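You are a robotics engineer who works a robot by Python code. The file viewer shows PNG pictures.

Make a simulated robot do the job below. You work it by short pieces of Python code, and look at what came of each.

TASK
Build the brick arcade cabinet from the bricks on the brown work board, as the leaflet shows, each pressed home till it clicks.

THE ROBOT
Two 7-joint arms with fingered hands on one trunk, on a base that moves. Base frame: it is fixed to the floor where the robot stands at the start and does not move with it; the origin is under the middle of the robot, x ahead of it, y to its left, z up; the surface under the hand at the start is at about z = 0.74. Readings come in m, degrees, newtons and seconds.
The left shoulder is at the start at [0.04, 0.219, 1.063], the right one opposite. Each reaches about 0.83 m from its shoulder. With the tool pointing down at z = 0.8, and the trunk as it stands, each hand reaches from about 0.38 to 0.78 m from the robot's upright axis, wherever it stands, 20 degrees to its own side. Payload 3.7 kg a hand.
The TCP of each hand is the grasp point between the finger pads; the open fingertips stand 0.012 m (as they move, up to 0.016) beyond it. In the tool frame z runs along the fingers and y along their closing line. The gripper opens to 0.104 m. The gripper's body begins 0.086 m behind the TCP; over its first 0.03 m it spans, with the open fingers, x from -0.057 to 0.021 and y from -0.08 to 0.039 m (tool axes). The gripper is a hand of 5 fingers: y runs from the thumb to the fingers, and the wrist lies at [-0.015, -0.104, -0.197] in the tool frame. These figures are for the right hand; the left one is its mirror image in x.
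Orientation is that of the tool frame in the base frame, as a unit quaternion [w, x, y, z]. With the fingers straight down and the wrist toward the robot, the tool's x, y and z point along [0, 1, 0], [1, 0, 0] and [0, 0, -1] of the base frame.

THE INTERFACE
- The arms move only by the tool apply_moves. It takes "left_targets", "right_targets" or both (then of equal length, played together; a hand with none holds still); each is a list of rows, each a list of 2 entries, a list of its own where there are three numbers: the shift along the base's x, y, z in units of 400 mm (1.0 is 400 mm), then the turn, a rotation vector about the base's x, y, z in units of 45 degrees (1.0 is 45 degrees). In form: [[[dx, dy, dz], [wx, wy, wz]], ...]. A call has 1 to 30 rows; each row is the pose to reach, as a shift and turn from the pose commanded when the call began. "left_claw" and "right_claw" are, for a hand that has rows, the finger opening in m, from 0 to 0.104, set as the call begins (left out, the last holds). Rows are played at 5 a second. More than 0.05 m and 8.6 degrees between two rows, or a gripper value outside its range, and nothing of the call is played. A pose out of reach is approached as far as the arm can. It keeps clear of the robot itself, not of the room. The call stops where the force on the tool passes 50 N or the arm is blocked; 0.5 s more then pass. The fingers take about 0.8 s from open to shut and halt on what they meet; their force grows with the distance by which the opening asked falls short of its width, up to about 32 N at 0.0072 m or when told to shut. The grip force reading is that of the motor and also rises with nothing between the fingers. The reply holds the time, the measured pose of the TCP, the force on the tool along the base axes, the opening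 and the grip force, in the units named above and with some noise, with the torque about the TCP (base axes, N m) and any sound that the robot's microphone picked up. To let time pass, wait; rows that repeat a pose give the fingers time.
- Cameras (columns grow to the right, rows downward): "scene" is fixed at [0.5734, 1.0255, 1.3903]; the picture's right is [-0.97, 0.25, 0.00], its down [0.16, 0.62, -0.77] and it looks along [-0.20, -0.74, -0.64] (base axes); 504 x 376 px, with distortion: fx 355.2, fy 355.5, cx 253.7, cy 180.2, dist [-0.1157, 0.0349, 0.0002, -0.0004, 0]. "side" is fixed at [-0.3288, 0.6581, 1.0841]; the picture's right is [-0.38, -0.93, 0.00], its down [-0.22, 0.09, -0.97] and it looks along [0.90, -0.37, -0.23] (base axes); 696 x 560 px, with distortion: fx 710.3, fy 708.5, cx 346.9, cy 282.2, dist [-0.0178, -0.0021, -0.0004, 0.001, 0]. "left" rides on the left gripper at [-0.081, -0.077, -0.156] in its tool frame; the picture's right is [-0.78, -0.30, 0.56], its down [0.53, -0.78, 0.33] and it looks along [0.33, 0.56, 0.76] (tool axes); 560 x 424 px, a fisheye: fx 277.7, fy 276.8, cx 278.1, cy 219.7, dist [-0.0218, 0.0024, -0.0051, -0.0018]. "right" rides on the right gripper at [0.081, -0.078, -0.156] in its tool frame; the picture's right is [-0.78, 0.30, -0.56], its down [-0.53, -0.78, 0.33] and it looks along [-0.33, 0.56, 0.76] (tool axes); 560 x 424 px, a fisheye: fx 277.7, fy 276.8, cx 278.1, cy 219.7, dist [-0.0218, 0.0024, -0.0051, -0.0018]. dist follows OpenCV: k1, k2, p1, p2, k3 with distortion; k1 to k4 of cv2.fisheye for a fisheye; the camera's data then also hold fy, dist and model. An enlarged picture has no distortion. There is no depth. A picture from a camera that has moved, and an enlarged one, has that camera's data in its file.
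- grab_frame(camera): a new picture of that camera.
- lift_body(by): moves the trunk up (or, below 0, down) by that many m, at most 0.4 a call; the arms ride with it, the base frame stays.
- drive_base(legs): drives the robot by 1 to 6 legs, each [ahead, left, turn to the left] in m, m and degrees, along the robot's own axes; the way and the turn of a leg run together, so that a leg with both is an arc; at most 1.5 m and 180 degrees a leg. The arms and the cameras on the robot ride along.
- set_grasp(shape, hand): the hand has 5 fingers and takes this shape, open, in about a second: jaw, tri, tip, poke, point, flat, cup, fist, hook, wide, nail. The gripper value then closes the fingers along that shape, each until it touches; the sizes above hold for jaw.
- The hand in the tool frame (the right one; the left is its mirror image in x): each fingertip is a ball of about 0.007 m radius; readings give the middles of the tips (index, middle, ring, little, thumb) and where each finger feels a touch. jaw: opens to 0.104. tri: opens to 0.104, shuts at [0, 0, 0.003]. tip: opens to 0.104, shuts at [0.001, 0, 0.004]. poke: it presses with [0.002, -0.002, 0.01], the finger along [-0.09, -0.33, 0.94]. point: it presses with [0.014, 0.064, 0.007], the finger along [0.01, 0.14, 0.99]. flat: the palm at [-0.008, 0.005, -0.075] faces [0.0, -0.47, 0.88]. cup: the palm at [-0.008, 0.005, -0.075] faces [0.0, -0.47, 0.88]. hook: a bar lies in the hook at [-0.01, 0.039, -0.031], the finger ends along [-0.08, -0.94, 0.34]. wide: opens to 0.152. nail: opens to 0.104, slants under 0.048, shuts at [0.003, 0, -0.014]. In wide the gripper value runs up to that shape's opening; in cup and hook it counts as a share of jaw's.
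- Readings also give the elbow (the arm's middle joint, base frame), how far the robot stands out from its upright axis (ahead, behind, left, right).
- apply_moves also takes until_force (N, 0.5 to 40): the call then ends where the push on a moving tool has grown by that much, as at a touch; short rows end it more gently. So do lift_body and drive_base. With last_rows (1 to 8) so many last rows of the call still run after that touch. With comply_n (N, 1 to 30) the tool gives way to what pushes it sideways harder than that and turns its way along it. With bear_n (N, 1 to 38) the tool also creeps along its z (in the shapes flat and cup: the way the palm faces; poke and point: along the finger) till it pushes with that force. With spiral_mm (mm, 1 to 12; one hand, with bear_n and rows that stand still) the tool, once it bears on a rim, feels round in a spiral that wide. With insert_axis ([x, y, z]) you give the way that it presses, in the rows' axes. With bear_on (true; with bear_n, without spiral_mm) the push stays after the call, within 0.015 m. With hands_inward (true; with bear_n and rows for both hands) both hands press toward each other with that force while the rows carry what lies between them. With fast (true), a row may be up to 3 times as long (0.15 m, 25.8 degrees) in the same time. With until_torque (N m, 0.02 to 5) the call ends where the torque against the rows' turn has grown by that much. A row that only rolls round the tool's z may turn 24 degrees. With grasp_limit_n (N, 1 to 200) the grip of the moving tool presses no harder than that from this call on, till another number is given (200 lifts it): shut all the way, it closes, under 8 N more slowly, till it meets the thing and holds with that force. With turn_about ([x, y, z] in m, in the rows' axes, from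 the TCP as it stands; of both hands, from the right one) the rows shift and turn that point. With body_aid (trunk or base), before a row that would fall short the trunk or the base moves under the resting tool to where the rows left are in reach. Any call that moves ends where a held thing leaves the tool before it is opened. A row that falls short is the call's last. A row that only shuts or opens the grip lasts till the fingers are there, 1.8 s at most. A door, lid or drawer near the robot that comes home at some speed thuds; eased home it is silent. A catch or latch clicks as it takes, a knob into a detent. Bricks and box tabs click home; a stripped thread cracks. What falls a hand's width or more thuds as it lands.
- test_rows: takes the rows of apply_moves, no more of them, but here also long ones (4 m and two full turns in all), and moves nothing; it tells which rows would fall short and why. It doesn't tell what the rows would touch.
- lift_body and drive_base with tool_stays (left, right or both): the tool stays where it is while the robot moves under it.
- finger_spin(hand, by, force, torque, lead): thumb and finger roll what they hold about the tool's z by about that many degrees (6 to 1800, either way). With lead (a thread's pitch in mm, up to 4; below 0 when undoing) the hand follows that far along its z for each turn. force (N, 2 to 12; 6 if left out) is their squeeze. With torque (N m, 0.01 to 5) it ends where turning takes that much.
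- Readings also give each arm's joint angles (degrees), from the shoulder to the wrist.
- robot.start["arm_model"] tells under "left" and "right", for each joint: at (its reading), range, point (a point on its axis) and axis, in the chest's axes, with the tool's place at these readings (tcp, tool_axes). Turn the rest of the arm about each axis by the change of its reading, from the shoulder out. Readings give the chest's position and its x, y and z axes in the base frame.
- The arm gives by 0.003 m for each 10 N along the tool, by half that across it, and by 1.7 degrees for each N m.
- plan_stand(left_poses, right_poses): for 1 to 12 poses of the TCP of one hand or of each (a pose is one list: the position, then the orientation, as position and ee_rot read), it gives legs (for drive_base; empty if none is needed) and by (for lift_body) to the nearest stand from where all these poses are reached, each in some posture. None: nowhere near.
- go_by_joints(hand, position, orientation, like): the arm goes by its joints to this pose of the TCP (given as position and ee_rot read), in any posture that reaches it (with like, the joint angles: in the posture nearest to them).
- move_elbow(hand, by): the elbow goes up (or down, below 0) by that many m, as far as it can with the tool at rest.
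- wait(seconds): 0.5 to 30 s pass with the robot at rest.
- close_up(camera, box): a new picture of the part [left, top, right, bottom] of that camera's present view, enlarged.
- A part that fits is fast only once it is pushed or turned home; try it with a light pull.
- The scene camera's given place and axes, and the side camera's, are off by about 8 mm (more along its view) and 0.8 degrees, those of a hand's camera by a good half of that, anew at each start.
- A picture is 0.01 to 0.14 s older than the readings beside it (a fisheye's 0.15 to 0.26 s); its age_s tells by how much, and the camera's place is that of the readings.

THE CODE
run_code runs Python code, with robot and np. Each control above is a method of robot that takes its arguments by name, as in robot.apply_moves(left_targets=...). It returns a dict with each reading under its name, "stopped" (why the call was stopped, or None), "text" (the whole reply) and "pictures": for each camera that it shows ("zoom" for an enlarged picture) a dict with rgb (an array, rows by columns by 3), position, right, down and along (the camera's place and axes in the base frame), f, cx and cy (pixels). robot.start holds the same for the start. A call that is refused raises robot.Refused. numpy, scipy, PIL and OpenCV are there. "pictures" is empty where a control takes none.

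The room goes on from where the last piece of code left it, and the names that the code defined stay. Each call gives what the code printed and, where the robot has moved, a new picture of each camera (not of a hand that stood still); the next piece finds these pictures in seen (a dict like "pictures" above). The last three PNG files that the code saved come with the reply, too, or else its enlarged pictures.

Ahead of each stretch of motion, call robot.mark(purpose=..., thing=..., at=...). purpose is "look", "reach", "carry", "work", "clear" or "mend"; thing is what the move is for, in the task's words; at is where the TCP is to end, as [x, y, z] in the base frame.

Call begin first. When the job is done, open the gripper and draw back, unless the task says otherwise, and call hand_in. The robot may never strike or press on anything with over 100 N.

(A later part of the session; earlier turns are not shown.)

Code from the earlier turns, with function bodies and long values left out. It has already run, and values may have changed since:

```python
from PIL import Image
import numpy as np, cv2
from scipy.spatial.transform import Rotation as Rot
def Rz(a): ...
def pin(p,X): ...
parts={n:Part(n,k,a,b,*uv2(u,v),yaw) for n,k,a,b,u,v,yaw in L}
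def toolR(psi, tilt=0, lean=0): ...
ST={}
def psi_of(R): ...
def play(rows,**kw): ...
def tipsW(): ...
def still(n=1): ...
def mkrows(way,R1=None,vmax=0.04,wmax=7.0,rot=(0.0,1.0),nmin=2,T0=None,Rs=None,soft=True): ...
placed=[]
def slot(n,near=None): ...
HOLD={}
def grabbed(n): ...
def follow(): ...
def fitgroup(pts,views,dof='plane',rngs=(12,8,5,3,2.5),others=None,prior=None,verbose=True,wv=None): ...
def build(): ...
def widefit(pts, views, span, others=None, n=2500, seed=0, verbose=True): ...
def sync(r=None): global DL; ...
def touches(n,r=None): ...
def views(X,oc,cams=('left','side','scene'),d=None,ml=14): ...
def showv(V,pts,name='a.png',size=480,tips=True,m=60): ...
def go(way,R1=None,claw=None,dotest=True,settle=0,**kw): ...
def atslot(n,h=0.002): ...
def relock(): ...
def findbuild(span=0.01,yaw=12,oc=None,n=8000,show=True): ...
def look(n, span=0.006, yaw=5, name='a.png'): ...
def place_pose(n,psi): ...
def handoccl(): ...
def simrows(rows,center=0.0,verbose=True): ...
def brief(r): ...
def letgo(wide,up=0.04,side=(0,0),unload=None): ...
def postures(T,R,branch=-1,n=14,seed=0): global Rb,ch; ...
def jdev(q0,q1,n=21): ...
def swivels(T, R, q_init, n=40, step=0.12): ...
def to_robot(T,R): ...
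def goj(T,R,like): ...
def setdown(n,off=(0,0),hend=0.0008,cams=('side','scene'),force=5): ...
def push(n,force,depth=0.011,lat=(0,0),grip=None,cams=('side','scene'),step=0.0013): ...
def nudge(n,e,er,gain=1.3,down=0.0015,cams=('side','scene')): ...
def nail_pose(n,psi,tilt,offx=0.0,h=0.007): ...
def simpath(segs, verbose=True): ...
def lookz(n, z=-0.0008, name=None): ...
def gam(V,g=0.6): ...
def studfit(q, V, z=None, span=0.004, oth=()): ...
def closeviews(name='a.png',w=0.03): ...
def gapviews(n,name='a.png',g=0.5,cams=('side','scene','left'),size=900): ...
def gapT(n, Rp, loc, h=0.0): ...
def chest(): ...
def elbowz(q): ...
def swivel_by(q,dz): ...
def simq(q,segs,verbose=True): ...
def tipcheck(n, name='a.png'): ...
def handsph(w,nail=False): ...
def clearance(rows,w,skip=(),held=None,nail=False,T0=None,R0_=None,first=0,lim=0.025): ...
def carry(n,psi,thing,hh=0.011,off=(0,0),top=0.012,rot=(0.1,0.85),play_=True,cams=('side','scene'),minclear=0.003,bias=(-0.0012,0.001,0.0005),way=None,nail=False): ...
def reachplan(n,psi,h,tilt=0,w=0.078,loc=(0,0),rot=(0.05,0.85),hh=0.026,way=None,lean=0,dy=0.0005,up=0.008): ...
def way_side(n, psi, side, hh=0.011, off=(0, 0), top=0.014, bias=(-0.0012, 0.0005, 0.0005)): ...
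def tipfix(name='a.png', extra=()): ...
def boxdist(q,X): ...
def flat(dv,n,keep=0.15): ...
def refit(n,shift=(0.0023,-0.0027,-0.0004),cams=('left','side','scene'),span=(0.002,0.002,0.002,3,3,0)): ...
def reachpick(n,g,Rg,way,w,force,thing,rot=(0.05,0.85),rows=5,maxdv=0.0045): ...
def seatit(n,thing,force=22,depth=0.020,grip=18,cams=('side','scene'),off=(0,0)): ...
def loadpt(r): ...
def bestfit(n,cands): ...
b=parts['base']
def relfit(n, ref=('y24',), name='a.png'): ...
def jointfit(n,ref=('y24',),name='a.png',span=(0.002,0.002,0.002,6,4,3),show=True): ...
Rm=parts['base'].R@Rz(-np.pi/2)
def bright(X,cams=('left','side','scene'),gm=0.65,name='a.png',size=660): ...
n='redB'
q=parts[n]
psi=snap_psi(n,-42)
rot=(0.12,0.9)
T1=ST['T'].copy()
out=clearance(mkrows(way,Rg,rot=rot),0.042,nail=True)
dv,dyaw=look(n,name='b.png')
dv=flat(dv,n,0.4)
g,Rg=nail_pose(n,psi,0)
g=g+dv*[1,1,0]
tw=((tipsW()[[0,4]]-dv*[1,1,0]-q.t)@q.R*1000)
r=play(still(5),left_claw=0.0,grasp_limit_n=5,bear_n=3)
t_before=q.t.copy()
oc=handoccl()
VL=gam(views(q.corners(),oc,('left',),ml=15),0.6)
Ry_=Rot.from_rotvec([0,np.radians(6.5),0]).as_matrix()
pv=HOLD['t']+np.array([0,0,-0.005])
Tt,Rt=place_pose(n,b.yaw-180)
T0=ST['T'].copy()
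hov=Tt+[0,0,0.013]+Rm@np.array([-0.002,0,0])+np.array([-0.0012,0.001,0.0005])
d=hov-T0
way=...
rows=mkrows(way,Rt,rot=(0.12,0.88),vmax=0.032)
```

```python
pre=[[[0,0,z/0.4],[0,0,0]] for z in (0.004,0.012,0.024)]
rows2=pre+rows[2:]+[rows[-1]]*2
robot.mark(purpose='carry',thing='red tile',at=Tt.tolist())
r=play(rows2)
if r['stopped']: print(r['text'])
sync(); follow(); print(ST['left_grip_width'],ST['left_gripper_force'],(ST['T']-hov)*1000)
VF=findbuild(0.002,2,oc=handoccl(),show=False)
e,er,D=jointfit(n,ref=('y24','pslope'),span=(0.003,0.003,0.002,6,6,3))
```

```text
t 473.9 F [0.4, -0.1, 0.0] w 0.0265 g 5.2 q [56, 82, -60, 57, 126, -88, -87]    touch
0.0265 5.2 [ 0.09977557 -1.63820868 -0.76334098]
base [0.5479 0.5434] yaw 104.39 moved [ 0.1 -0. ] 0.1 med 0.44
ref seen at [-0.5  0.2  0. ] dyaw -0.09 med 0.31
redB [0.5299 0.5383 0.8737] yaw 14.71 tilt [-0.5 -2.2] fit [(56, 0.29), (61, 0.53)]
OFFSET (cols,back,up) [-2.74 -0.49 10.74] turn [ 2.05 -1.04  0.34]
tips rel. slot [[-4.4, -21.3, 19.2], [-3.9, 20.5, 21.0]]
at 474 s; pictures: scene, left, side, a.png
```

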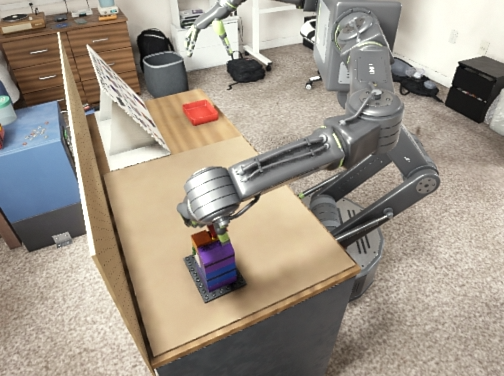

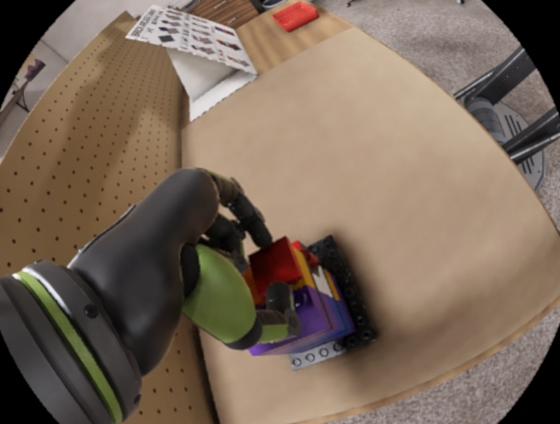

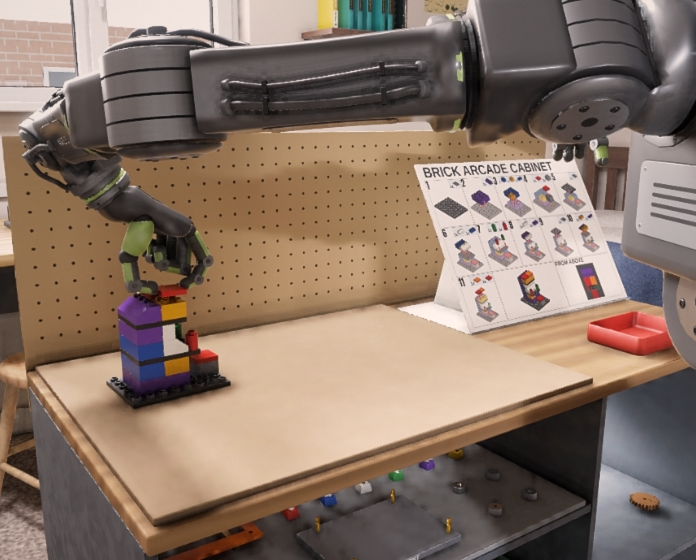

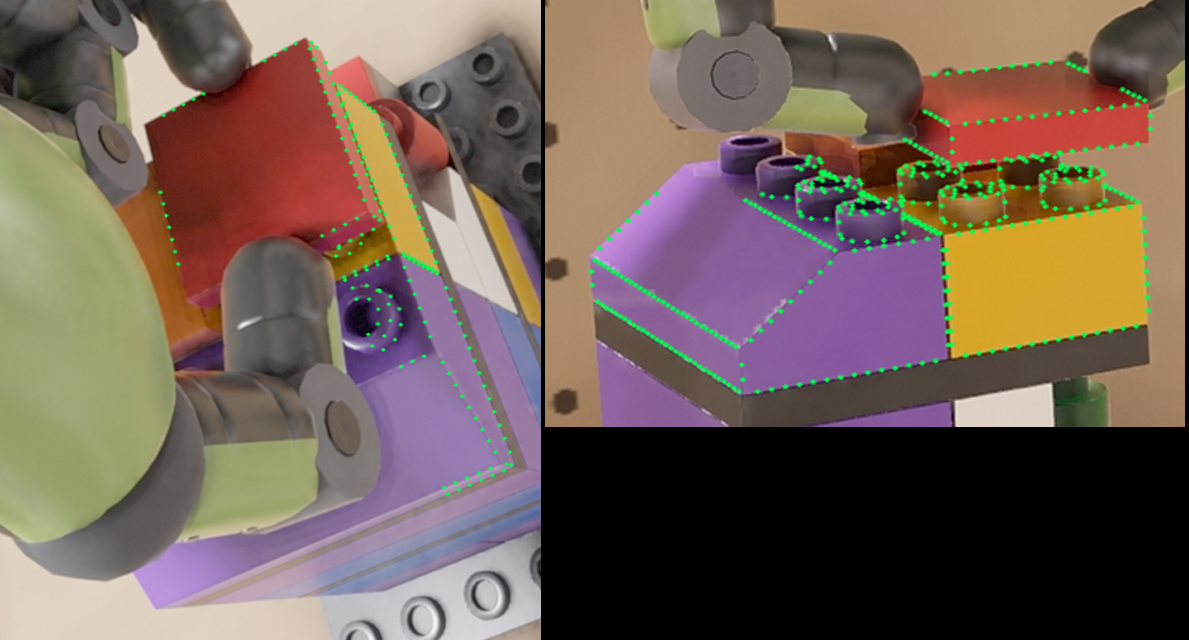

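```python
robot.mark(purpose='work',thing='red tile',at=(ST['T']-[0,0,0.0075]).tolist())
grabbed(n)
e,er=setdown(n,off=(-0.0002,0),hend=0.0005,force=3.5,cams=('side',))
t_,R_=slot(n,near=q.R); q.t=t_+[0,0,0.0038]; q.R=R_.copy()
e,er,D=jointfit(n,ref=('y24','pslope'),span=(0.0015,0.0015,0.002,3,3,2))
```

```text
t 476.1 F [0.7, -0.1, 0.2] w 0.0264 g 4.7 q [56, 80, -60, 52, 126, -91, -90] stopped in row 8 (left hand): the force on the tool changed by as much as was asked; the c   touch
TCP from seated pose [-0.1  1.8  2.1]
base [0.5478 0.5439] yaw 104.23 moved [-0.1  0.4] -0.2 med 0.41
scores [3.64, 3.64, 3.64] redB [0.532  0.5402 0.8665] yaw 14.01 tilt [0.4 0.2] fit [(62, 0.3)]
OFFSET from its place (cols,back,up) mm [-0.16  0.34  3.46] turn deg [-0.1   0.41 -0.23]
tips in part frame mm [[-1.8, -19.3, 7.7], [-1.0, 22.5, 8.2]] touch [[1.4, -15.2, 3.0], [1.2, 16.1, 1.1]]
ref seen at [-1.2  1.6  0. ] dyaw -0.04 med 0.26
redB [0.5319 0.5405 0.8666] yaw 14.49 tilt [ 0.5 -0. ] fit [(56, 0.36), (61, 0.46)]
OFFSET (cols,back,up) [-0.24  0.67  3.61] turn [0.16 0.48 0.25]
tips rel. slot [[-1.1, -20.8, 11.2], [-0.2, 21.0, 11.7]]
at 476 s; pictures: scene, left, side, a.png
```

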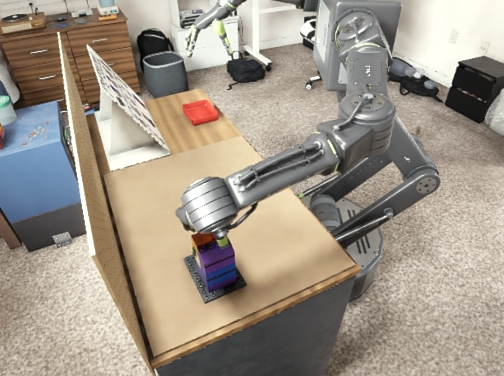

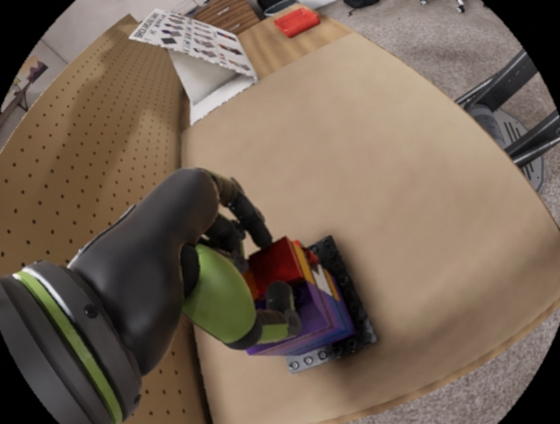

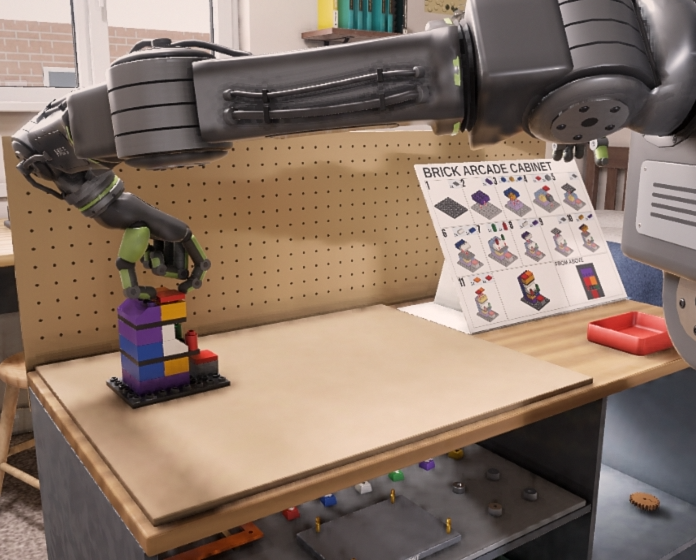

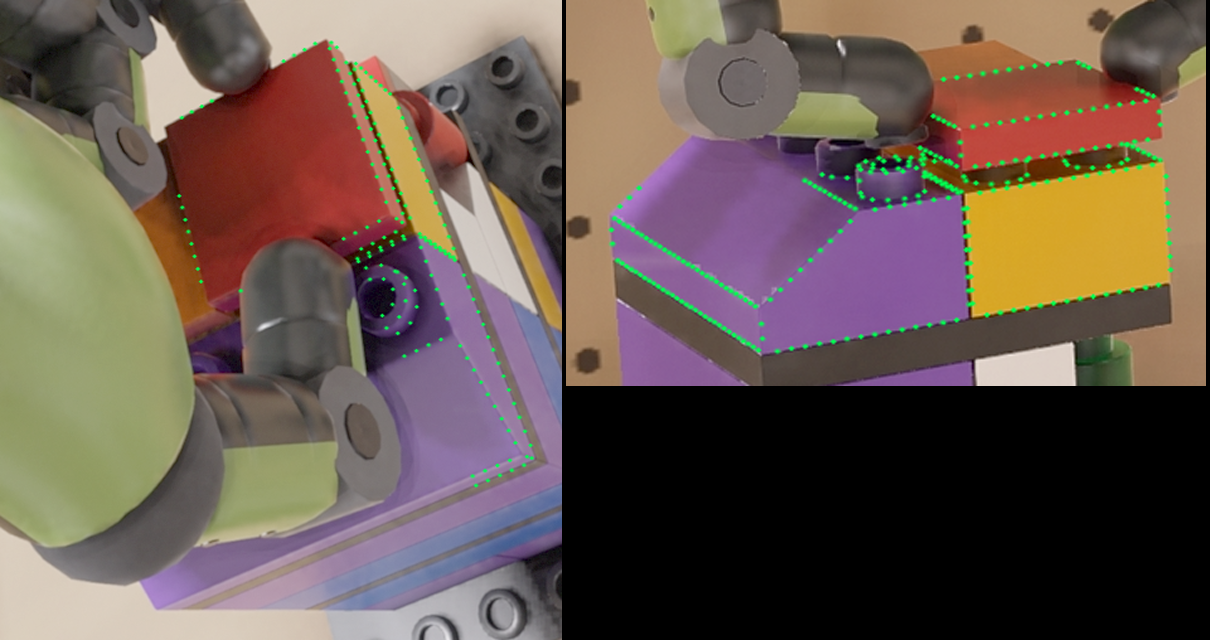

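```python
X=np.array([t_+Rm@np.array([-0.016,c,d]) for c in(-0.02,0.022) for d in(-0.012,0.013)])
V=views(X,None,('side',),ml=2); z,zz,_=V[0]; im=z['rgb']; print(im.shape)
y=parts['y24']
def proj(P): return pin(zz,np.atleast_2d(P))
# horizontal edge positions of the two near faces, by profiles
def edge(p0,p1,dirv,half=0.0015):
    out=[]
    for u in np.linspace(0.15,0.85,9):
        P=p0+(p1-p0)*u; s=np.linspace(-half,half,61); uv=pin(zz,P+s[:,None]*dirv)
        pr=cv2.remap(im.astype(np.float32),uv[:,0].astype(np.float32)[None],uv[:,1].astype(np.float32)[None],cv2.INTER_CUBIC)[0]
        gr=np.linalg.norm(np.gradient(cv2.GaussianBlur(pr[None],(0,0),2)[0],axis=0),axis=1); gr[:4]=0; gr[-4:]=0; out.append(s[gr.argmax()])
    return np.median(out)*1000
ey=Rm[:,1]; ez=np.array([0,0,1.])
P=lambda c,d: t_+Rm@np.array([-0.0159,c,d])
print('front edge: tile %.2f  brick %.2f'%(edge(P(-0.016,0.0037),P(-0.016,0.008),ey),edge(P(-0.016,-0.008),P(-0.016,-0.001),ey)))
print('back edge: tile %.2f  brick %.2f'%(edge(P(0.016,0.0037),P(0.016,0.010),ey),edge(P(0.016,-0.008),P(0.016,-0.001),ey)))
print('tile bottom %.2f  top %.2f brick top %.2f'%(edge(P(-0.014,0.0036),P(0.014,0.0036),ez),edge(P(-0.014,0.010),P(0.014,0.010),ez),edge(P(-0.014,0),P(0.014,0),ez)))
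uv=pin(zz,X); lo=np.maximum(uv.min(0)-5,0).astype(int); hi=(uv.max(0)+5).astype(int); c=im[lo[1]:hi[1],lo[0]:hi[0]]; sc=1000/max(c.shape[:2])
Image.fromarray(cv2.resize(c,None,fx=sc,fy=sc,interpolation=cv2.INTER_CUBIC)).save('a.png')
```

```text
(562, 696, 3)
front edge: tile 0.70  brick 0.60
back edge: tile 0.25  brick 0.15
tile bottom -0.20  top -0.25 brick top -0.05
at 476 s; pictures: a.png
```

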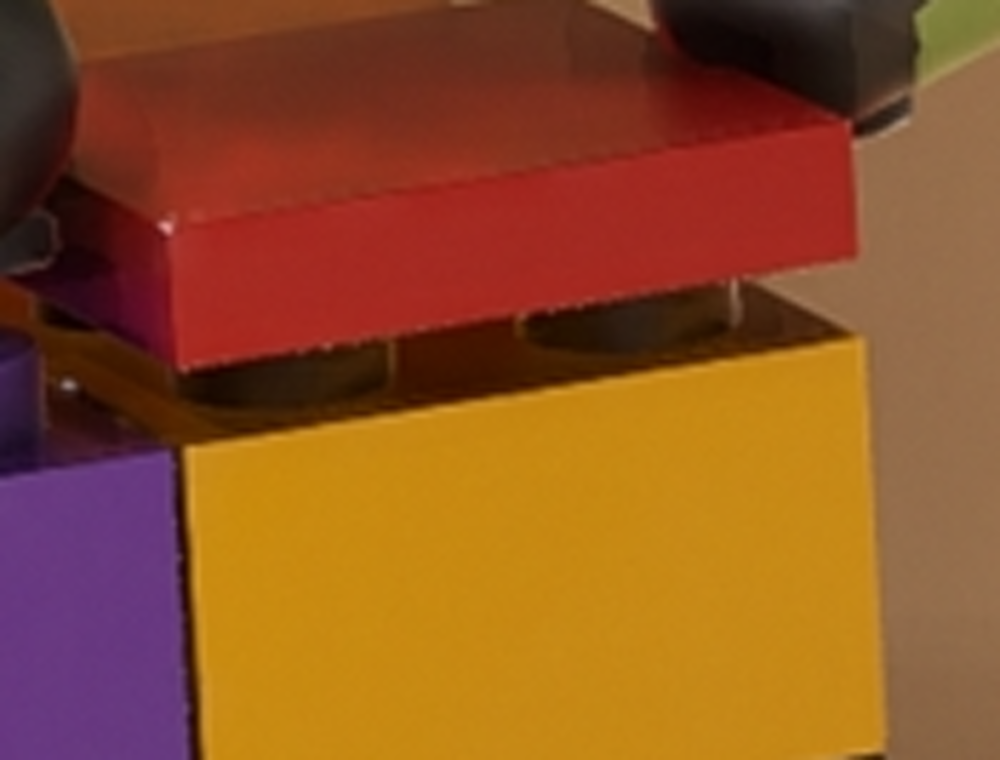

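```python
robot.mark(purpose='work',thing='red tile',at=(ST['T']+[0,0,-0.004]).tolist())
rows=[[[0,0,z/0.4],[0,0,0]] for z in (0.0004,0.002,0.006,0.0092,0.0092)]
r=play(rows,left_claw=0.040,grasp_limit_n=200); sync()
print(r['stopped'],ST['left_fingertips'][0],ST['left_fingertips'][4])
t_,R_=slot(n,near=q.R); Rm=parts['base'].R@Rz(-np.pi/2)
tw=((tipsW()[[0,4]]-D-t_)@Rm*1000); print(tw.round(1))
assert tw[:,2].min()>18.0 and ST['left_gripper_force']<1
r=play(still(2),left_claw=0.007); sync()
print(ST['left_fingertips'][0],ST['left_fingertips'][4])
q.t=t_+[0,0,0.0035]; q.R=R_.copy()
e,er,D=jointfit(n,ref=('y24','pslope'),span=(0.0005,0.0005,0.0005,0.5,0.5,0.5))
```

```text
t 477.9 F [-0.5, -0.3, 0.1] w 0.0402 g 0.2 q [56, 80, -60, 53, 126, -92, -89]    
None [-0.0021, 0.0279, -0.0127] [-0.0006, -0.0272, -0.0153]
[[ -0.2 -28.6  20.9]
 [  1.3  26.6  21.5]]
t 479.4 F [-0.5, 0.6, -0.1] w 0.0068 g 0.0 q [56, 80, -60, 53, 126, -92, -89]    
[-0.0038, 0.0117, -0.0128] [-0.0017, -0.011, -0.0152]
Traceback (most recent call last):
  File "code237", line 11, in <module>
    e,er,D=jointfit(n,ref=('y24','pslope'),span=(0.0005,0.0005,0.0005,0.5,0.5,0.5))
           ~~~~~~~~^^^^^^^^^^^^^^^^^^^^^^^^^^^^^^^^^^^^^^^^^^^^^^^^^^^^^^^^^^^^^^^^
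  File "code224", line 2, in jointfit
    q=parts[n]; VL,keep,D=relfit(n,ref)
                          ~~~~~~^^^^^^^
  File "code223", line 5, in relfit
    VL=gam(views(cor,oc,('left',),ml=10),0.55)
           ~~~~~^^^^^^^^^^^^^^^^^^^^^^^^
  File "code9", line 162, in shoot
    uv=proj(base,X); lo=uv.min(0)-margin; hi=uv.max(0)+margin
TypeError: proj() takes 1 positional argument but 2 were given
at 479 s; pictures: scene, left, side
```

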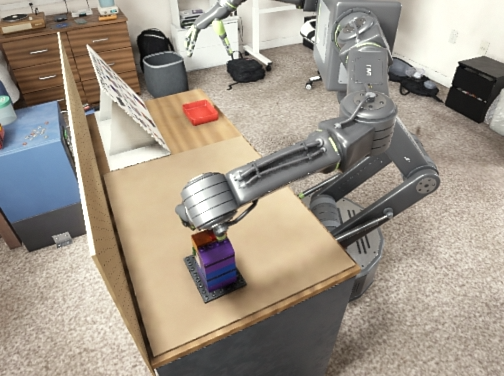

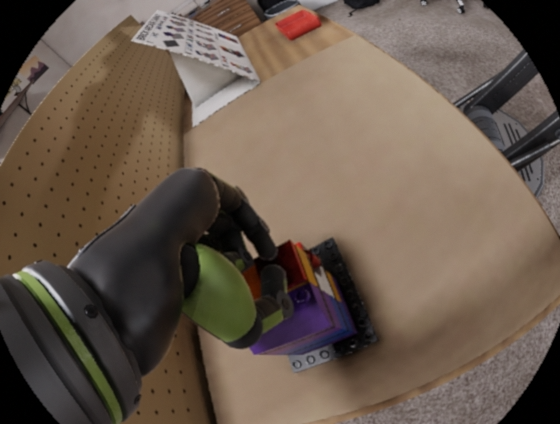

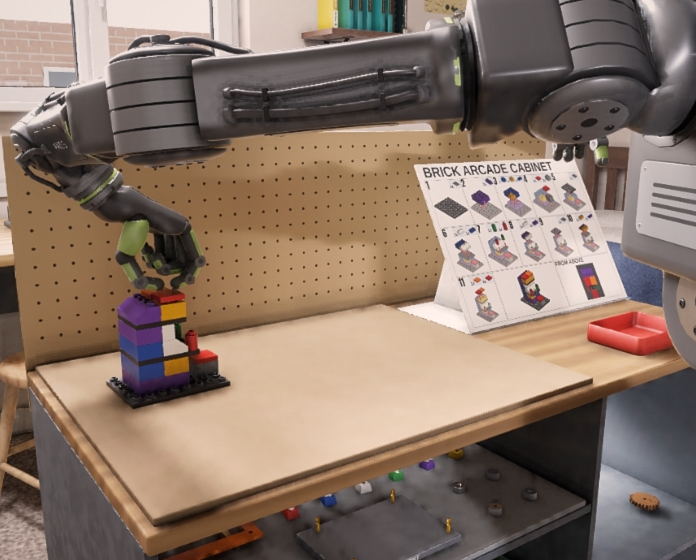

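```python
import types,gc,dis
def gl(code):
    s={i.argval for i in dis.get_instructions(code) if i.opname=='LOAD_GLOBAL'}
    for c_ in code.co_consts:
        if isinstance(c_,types.CodeType): s|=gl(c_)
    return s
for nm in ['proj','edge','P','y','ez','ey','c','mid','pre','lat','hv','js','am','pv','tr','rw','z','im','X']:
    us=[k for k,f in list(globals().items()) if isinstance(f,types.FunctionType) and nm in gl(f.__code__)]
    if us: print(nm,us)
def proj(cam,X):
    X=np.atleast_2d(np.asarray(X,float)); Rc=np.array([cam['right'],cam['down'],cam['along']],float); Xc=(X-np.asarray(cam['position']))@Rc.T
    x=Xc[:,0]/Xc[:,2]; y=Xc[:,1]/Xc[:,2]; k=cam.get('dist'); fy=cam.get('fy',cam['f'])
    if k is not None and cam.get('model')=='fisheye':
        rr=np.hypot(Xc[:,0],Xc[:,1]); th=np.arctan2(rr,Xc[:,2]); td=th*(1+k[0]*th**2+k[1]*th**4+k[2]*th**6+k[3]*th**8); s=td/np.maximum(rr,1e-12); x=Xc[:,0]*s; y=Xc[:,1]*s
    elif k is not None and len(k)>=5:
        r2=x*x+y*y; m=1+k[0]*r2+k[1]*r2**2+k[4]*r2**3
        x,y=x*m+2*k[2]*x*y+k[3]*(r2+2*x*x), y*m+k[2]*(r2+2*y*y)+2*k[3]*x*y
    return np.c_[cam['f']*x+cam['cx'],fy*y+cam['cy']]
q.t=t_+[0,0,0.0035]; q.R=R_.copy()
e,er,D=jointfit(n,ref=('y24','pslope'),span=(0.0005,0.0005,0.0005,0.5,0.5,0.5))
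```

```text
proj ['tri', 'warp', 'autozoom', 'shoot', 'inview', 'leftpose', 'loose']
im ['edge']
ref seen at [-0.2  0.9  0. ] dyaw 0.03 med 0.31
redB [0.5321 0.5402 0.8664] yaw 14.35 tilt [0.4 0.4] fit [(47, 0.28), (81, 0.55)]
OFFSET (cols,back,up) [-0.1   0.25  3.44] turn [-0.3   0.5   0.12]
tips rel. slot [[-2.7, -11.5, 20.4], [-0.4, 11.3, 21.8]]
at 479 s; pictures: a.png
```

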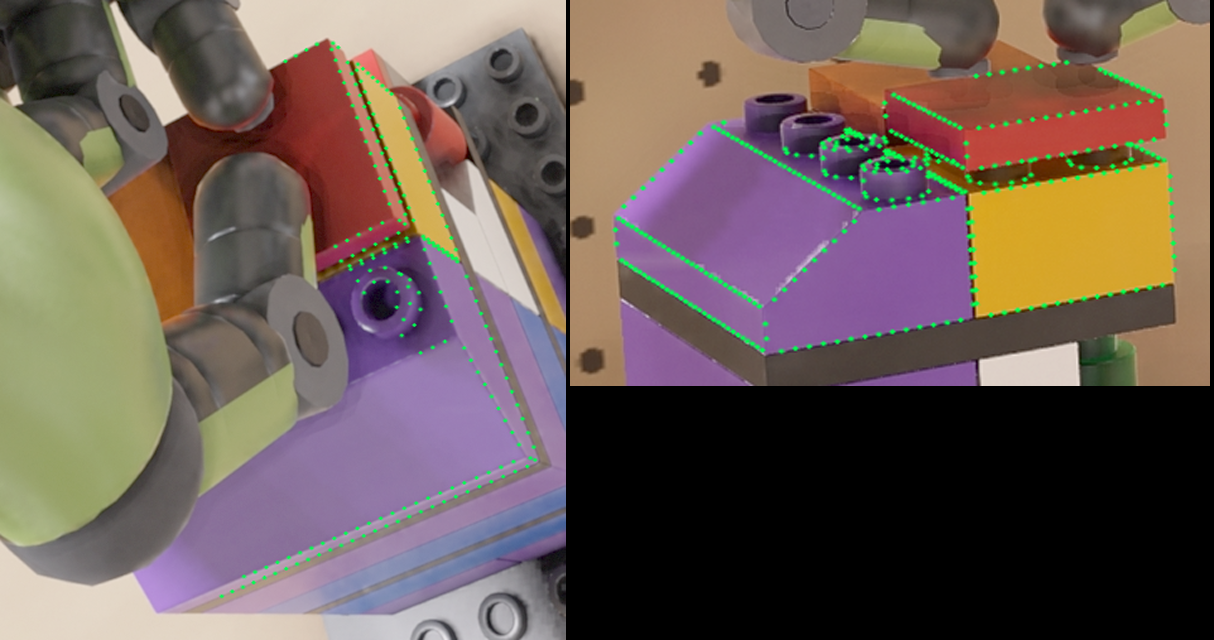

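```python
lat=Rm@np.array([0.0008,0.0007,0])
rows=[]
for i in range(1,16):
    f=min(1,i/1.5); zz_=-(0.0012+0.0018*(i-1))
    rows.append([((lat*f+[0,0,zz_])/0.4).tolist(),[0,0,0]])
r=play(rows,until_force=16); sync(); print('click' in r['text'])
print(ST['left_fingertips'][0],ST['left_fingertips'][4],ST['left_touch'])
print(((tipsW()[[0,4]]-D-t_)@Rm*1000).round(1))
X=np.array([t_+[a_,c_,d_] for a_ in(-0.025,0.045) for c_ in(-0.025,0.03) for d_ in(-0.012,0.02)])
bright(X,('left','side'))
```

```text
t 482.2 F [0.7, -0.1, 6.3] w 0.0074 g 0.0 q [56, 79, -59, 52, 126, -92, -90] stopped in row 11 (left hand): the force on the tool changed by as much as was asked; the  ['heard: click']  touch
True
[-0.0032, 0.0118, -0.0125] [-0.0025, -0.0115, -0.0134] [None, None, None, None, [0.0013, -0.0045, -0.0067]]
[[ -2.1 -10.7  11.7]
 [ -1.4  12.6  11.8]]
at 482 s; pictures: scene, left, side, a.png
```

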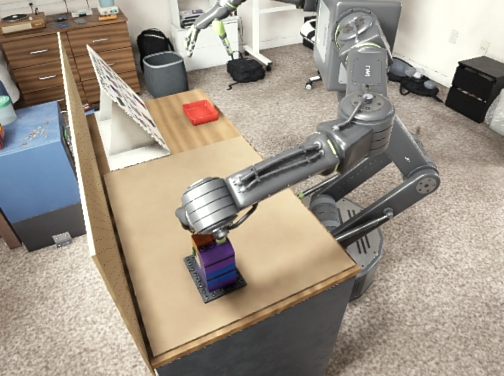

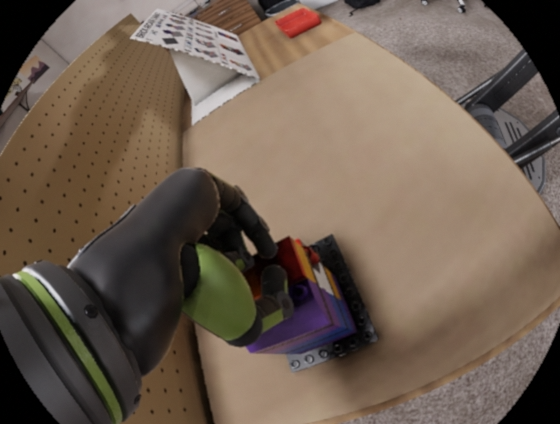

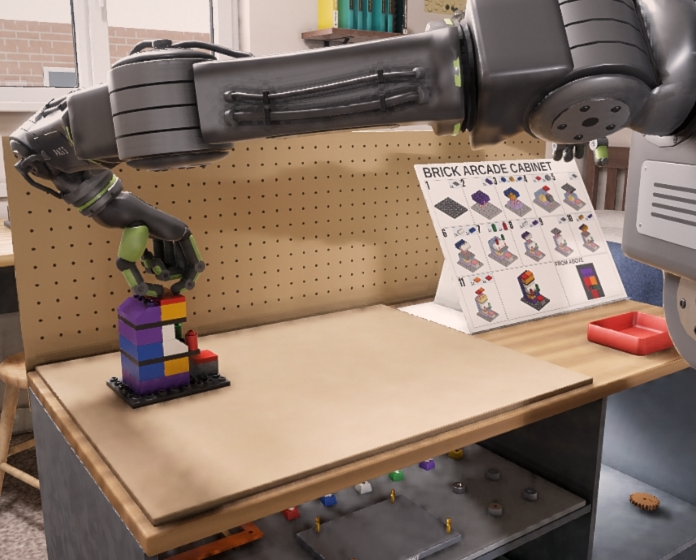

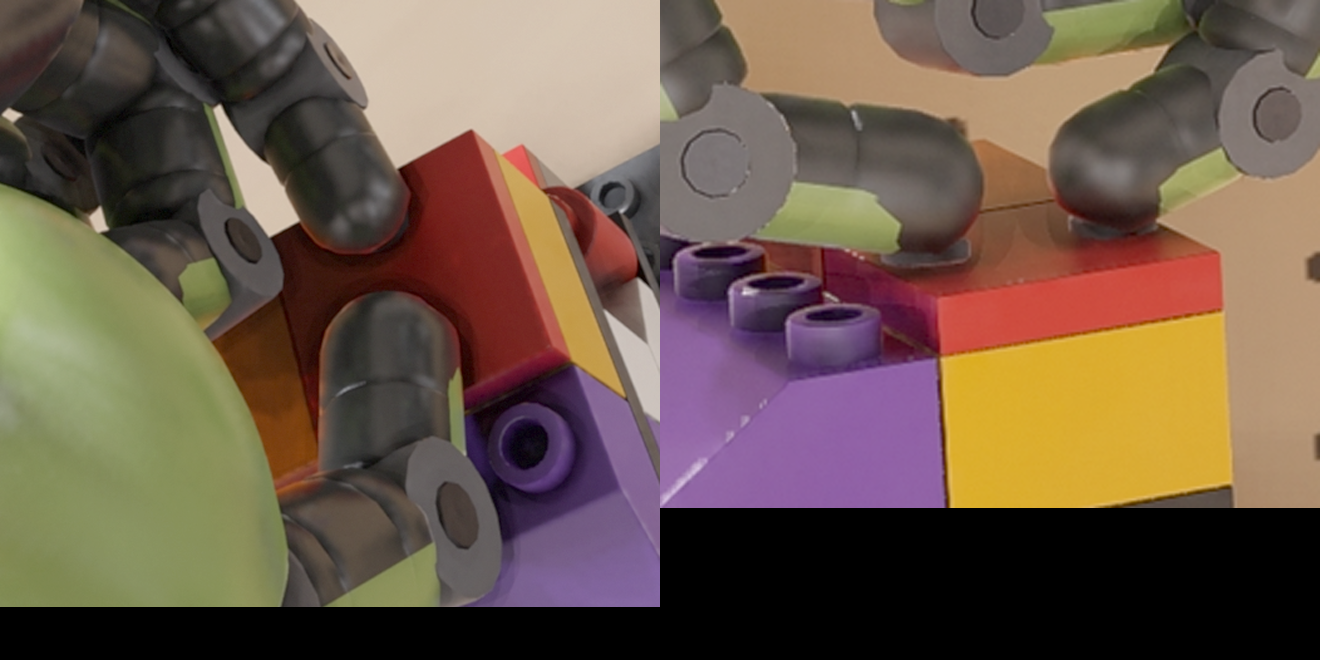

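```python
placed.append('redB'); relock()
p1_=robot.close_up(camera='side',box=[465,252,615,332])['pictures']['zoom']['rgb']
p2_=robot.close_up(camera='side',box=[565,258,619,304])['pictures']['zoom']['rgb']
Image.fromarray(cv2.resize(p1_,None,fx=1.7,fy=1.7,interpolation=cv2.INTER_CUBIC)).save('a.png'); Image.fromarray(p2_).save('b.png')
T1=ST['T']+[0,0,0.018]; Te=np.array([0.44,0.40,1.0]); Re=toolR(-20,0); d=Te-T1
wayE=[T1+[-0.008,-0.008,0.035],np.r_[(T1+0.5*d)[:2],T1[2]+0.1],Te]
rowsE=mkrows(wayE,Re,rot=(0.12,0.95),T0=T1,Rs=ST['R']); print(len(rowsE)); clearance(rowsE,0.104,T0=T1,lim=0.04); clearance(rowsE[:3],0.05,nail=True,T0=T1,lim=0.04)
simq(ST['left_joint angles'],[([T1],ST['R'],{}),(wayE,Re,dict(rot=(0.12,0.95)))])
print([k for k in parts if k not in placed])
```

```text
16
clearance mm (row): {'pslope': (np.float64(23.9), 0), 'k44': (np.float64(27.5), 0), 'redB': (np.float64(28.7), 0), 'orange': (np.float64(29.1), 0), 'y24': (np.float64(30.9), 0), 'p2': (np.float64(33.3), 0)}
clearance mm (row): {'pslope': (np.float64(23.3), 0), 'redB': (np.float64(25.5), 0), 'y24': (np.float64(28.8), 0), 'orange': (np.float64(29.1), 0), 'k44': (np.float64(39.5), 0)}
   5 rows; end q [ 58.  79. -59.  51. 124. -93. -89.] elbow [0.27 0.56 1.09] err 0.0 j6 max -92 max step 1.0
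   16 rows; end q [ 47. 123. -47. 131. 102. -43.  13.] elbow [0.08 0.57 1.25] err 0.0 j6 max -43 max step 13.0
['base']
at 482 s; pictures: a.png, b.png
```

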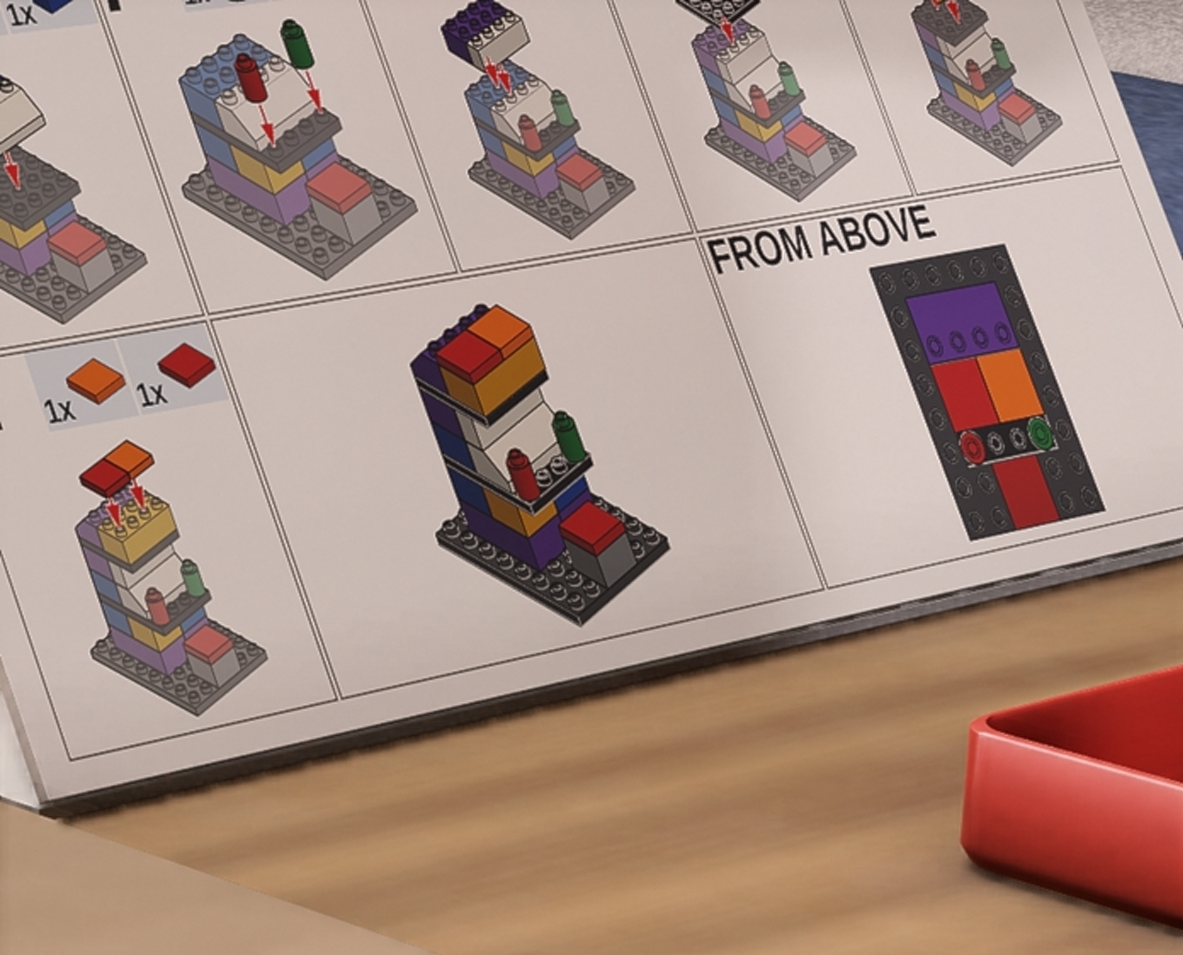

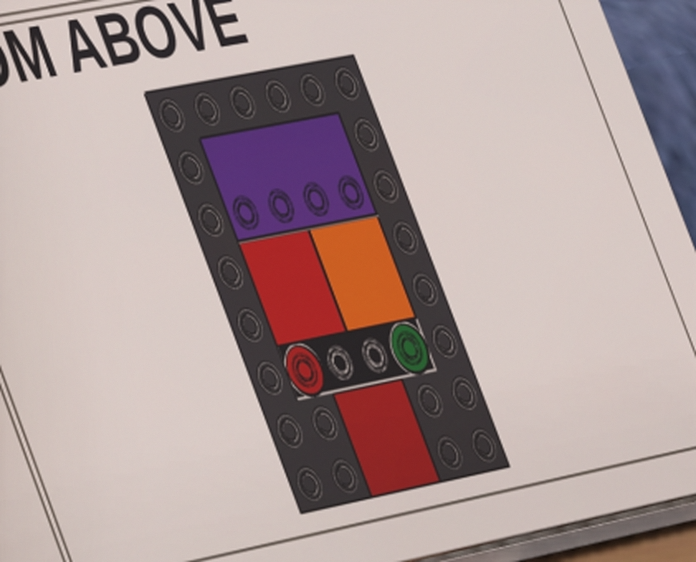

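```python
Te=np.array([0.48,0.38,0.97]); Re=toolR(-30,0)
robot.mark(purpose='clear',thing='brick arcade cabinet',at=Te.tolist())
r=play([[[0,0,z_/0.4],[0,0,0]] for z_ in (0.003,0.010,0.022)]); sync()
assert ST['left_gripper_force']<1 and abs(ST['left_force'][2])<2.5 and 'touch' not in r['text']
T1=ST['T'].copy(); d=Te-T1
wayE=[T1+[-0.005,-0.010,0.035],np.r_[(T1+0.5*d)[:2],T1[2]+0.078],Te]
rowsE=mkrows(wayE,Re,rot=(0.15,0.95)); out=clearance(rowsE,0.104,lim=0.04); assert min([v[0] for v in out.values()]+[1])>0.01
r=go(wayE,Re,claw=0.104,rot=(0.15,0.95))
VF=findbuild(0.003,2,oc=handoccl(),show=True)
cor=np.vstack([p_.corners() for p_ in build()])
bright(cor,('side','scene'),gm=0.8,name='b.png',size=900)
```

```text
t 483.3 F [-1.2, 0.2, -0.5] w 0.0085 g 0.0 q [57, 80, -58, 54, 125, -93, -87]    
clearance mm (row): {'pslope': (np.float64(24.4), 0), 'k44': (np.float64(29.0), 0), 'redB': (np.float64(31.3), 0), 'orange': (np.float64(31.6), 0), 'y24': (np.float64(33.5), 0), 'p2': (np.float64(34.9), 0)}
t 486.4 F [-0.1, 0.0, -0.4] w 0.0931 g 0.0 q [52, 109, -51, 125, 97, -49, 6]    
   T [0.4793 0.3795 0.9721] err mm [-0.7 -0.5  2.1] roterr [-0.16 -0.17  0.2 ] elbow [0.1365, 0.5906, 1.1905]
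base [0.5478 0.5439] yaw 104.17 moved [0. 0.] -0.1 med 0.41
at 489 s; pictures: scene, left, side, a.png, b.png
```

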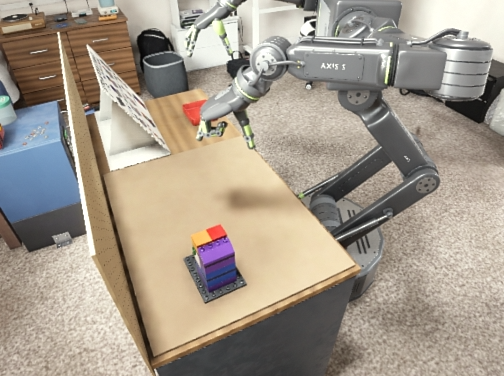

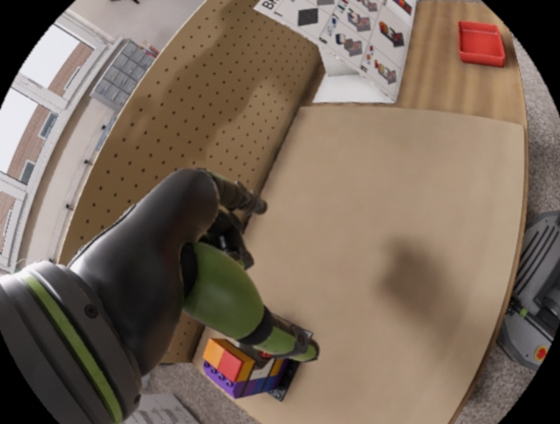

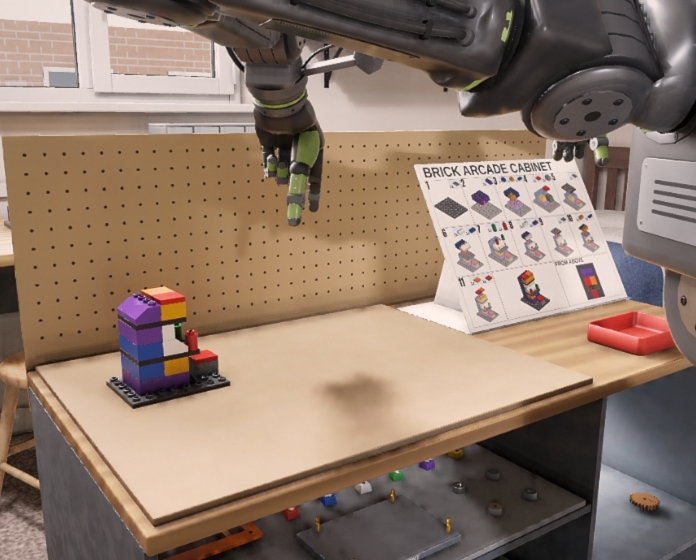

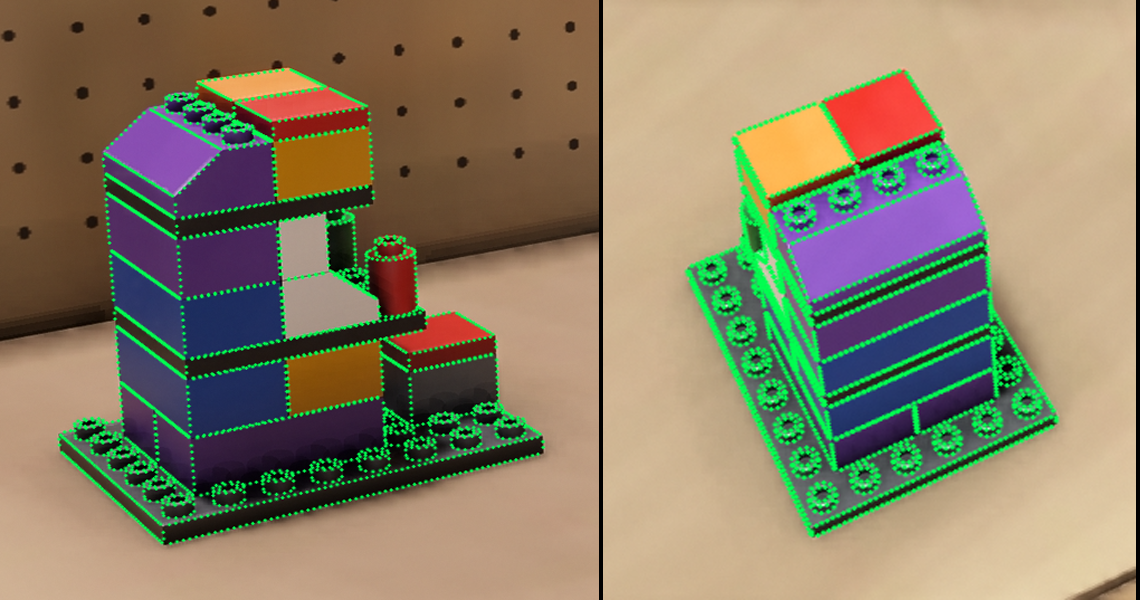

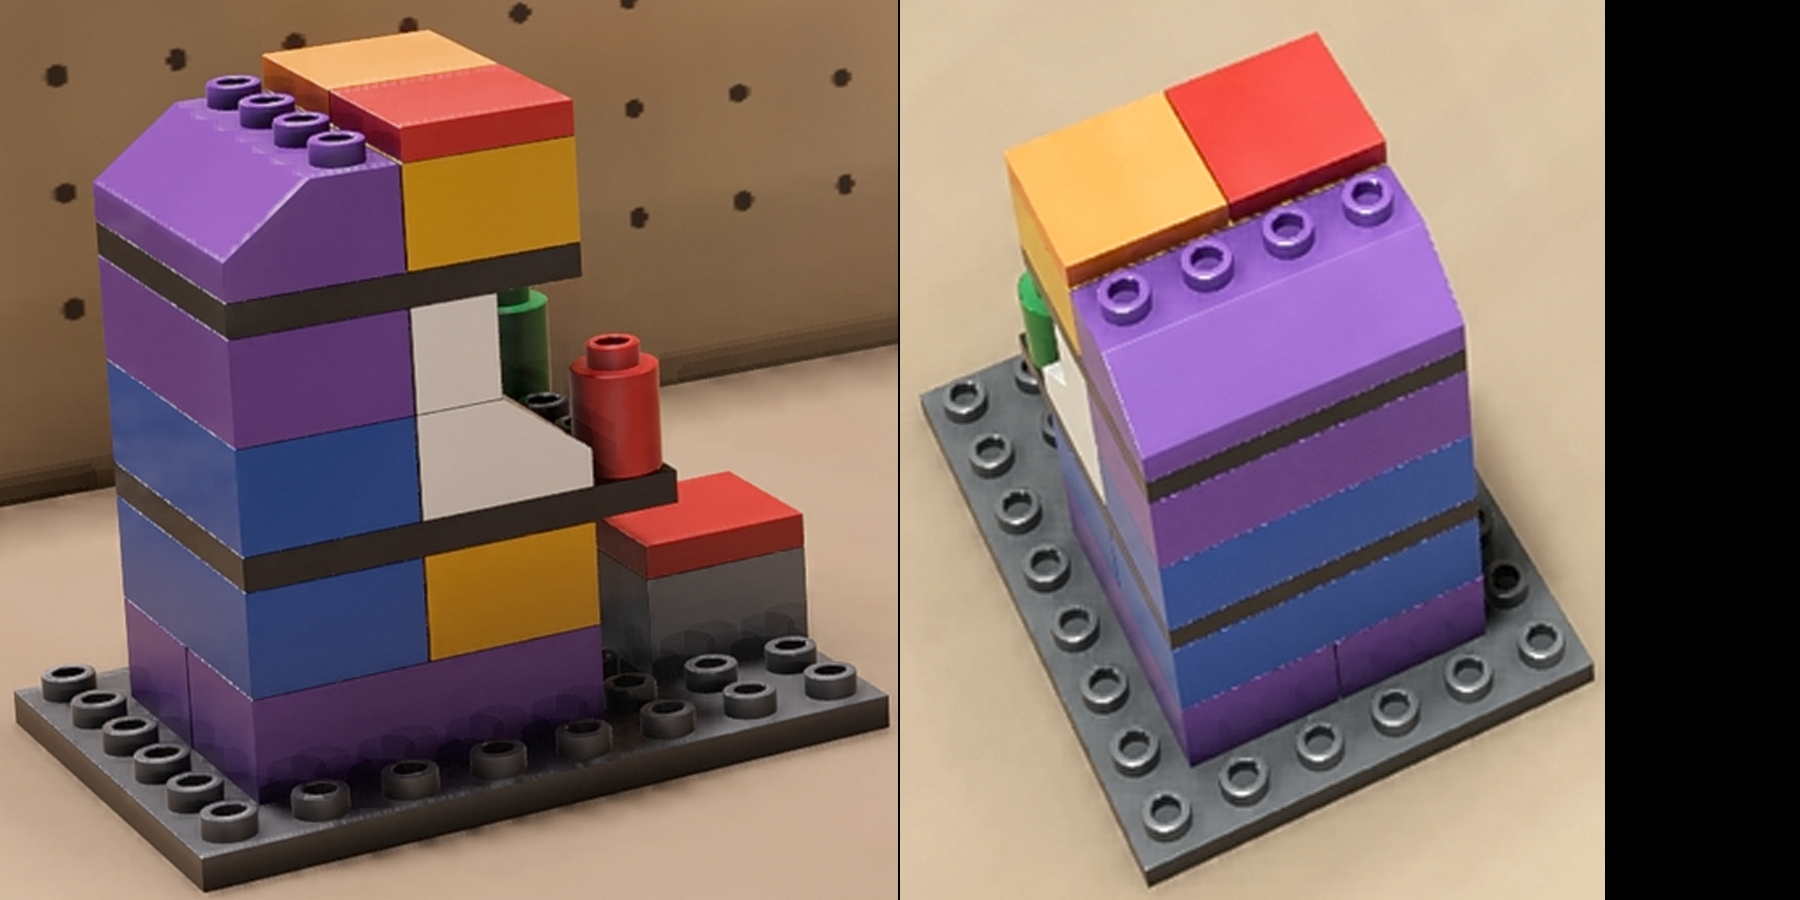

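Request:
hand_in()

```text
Handed in.
```

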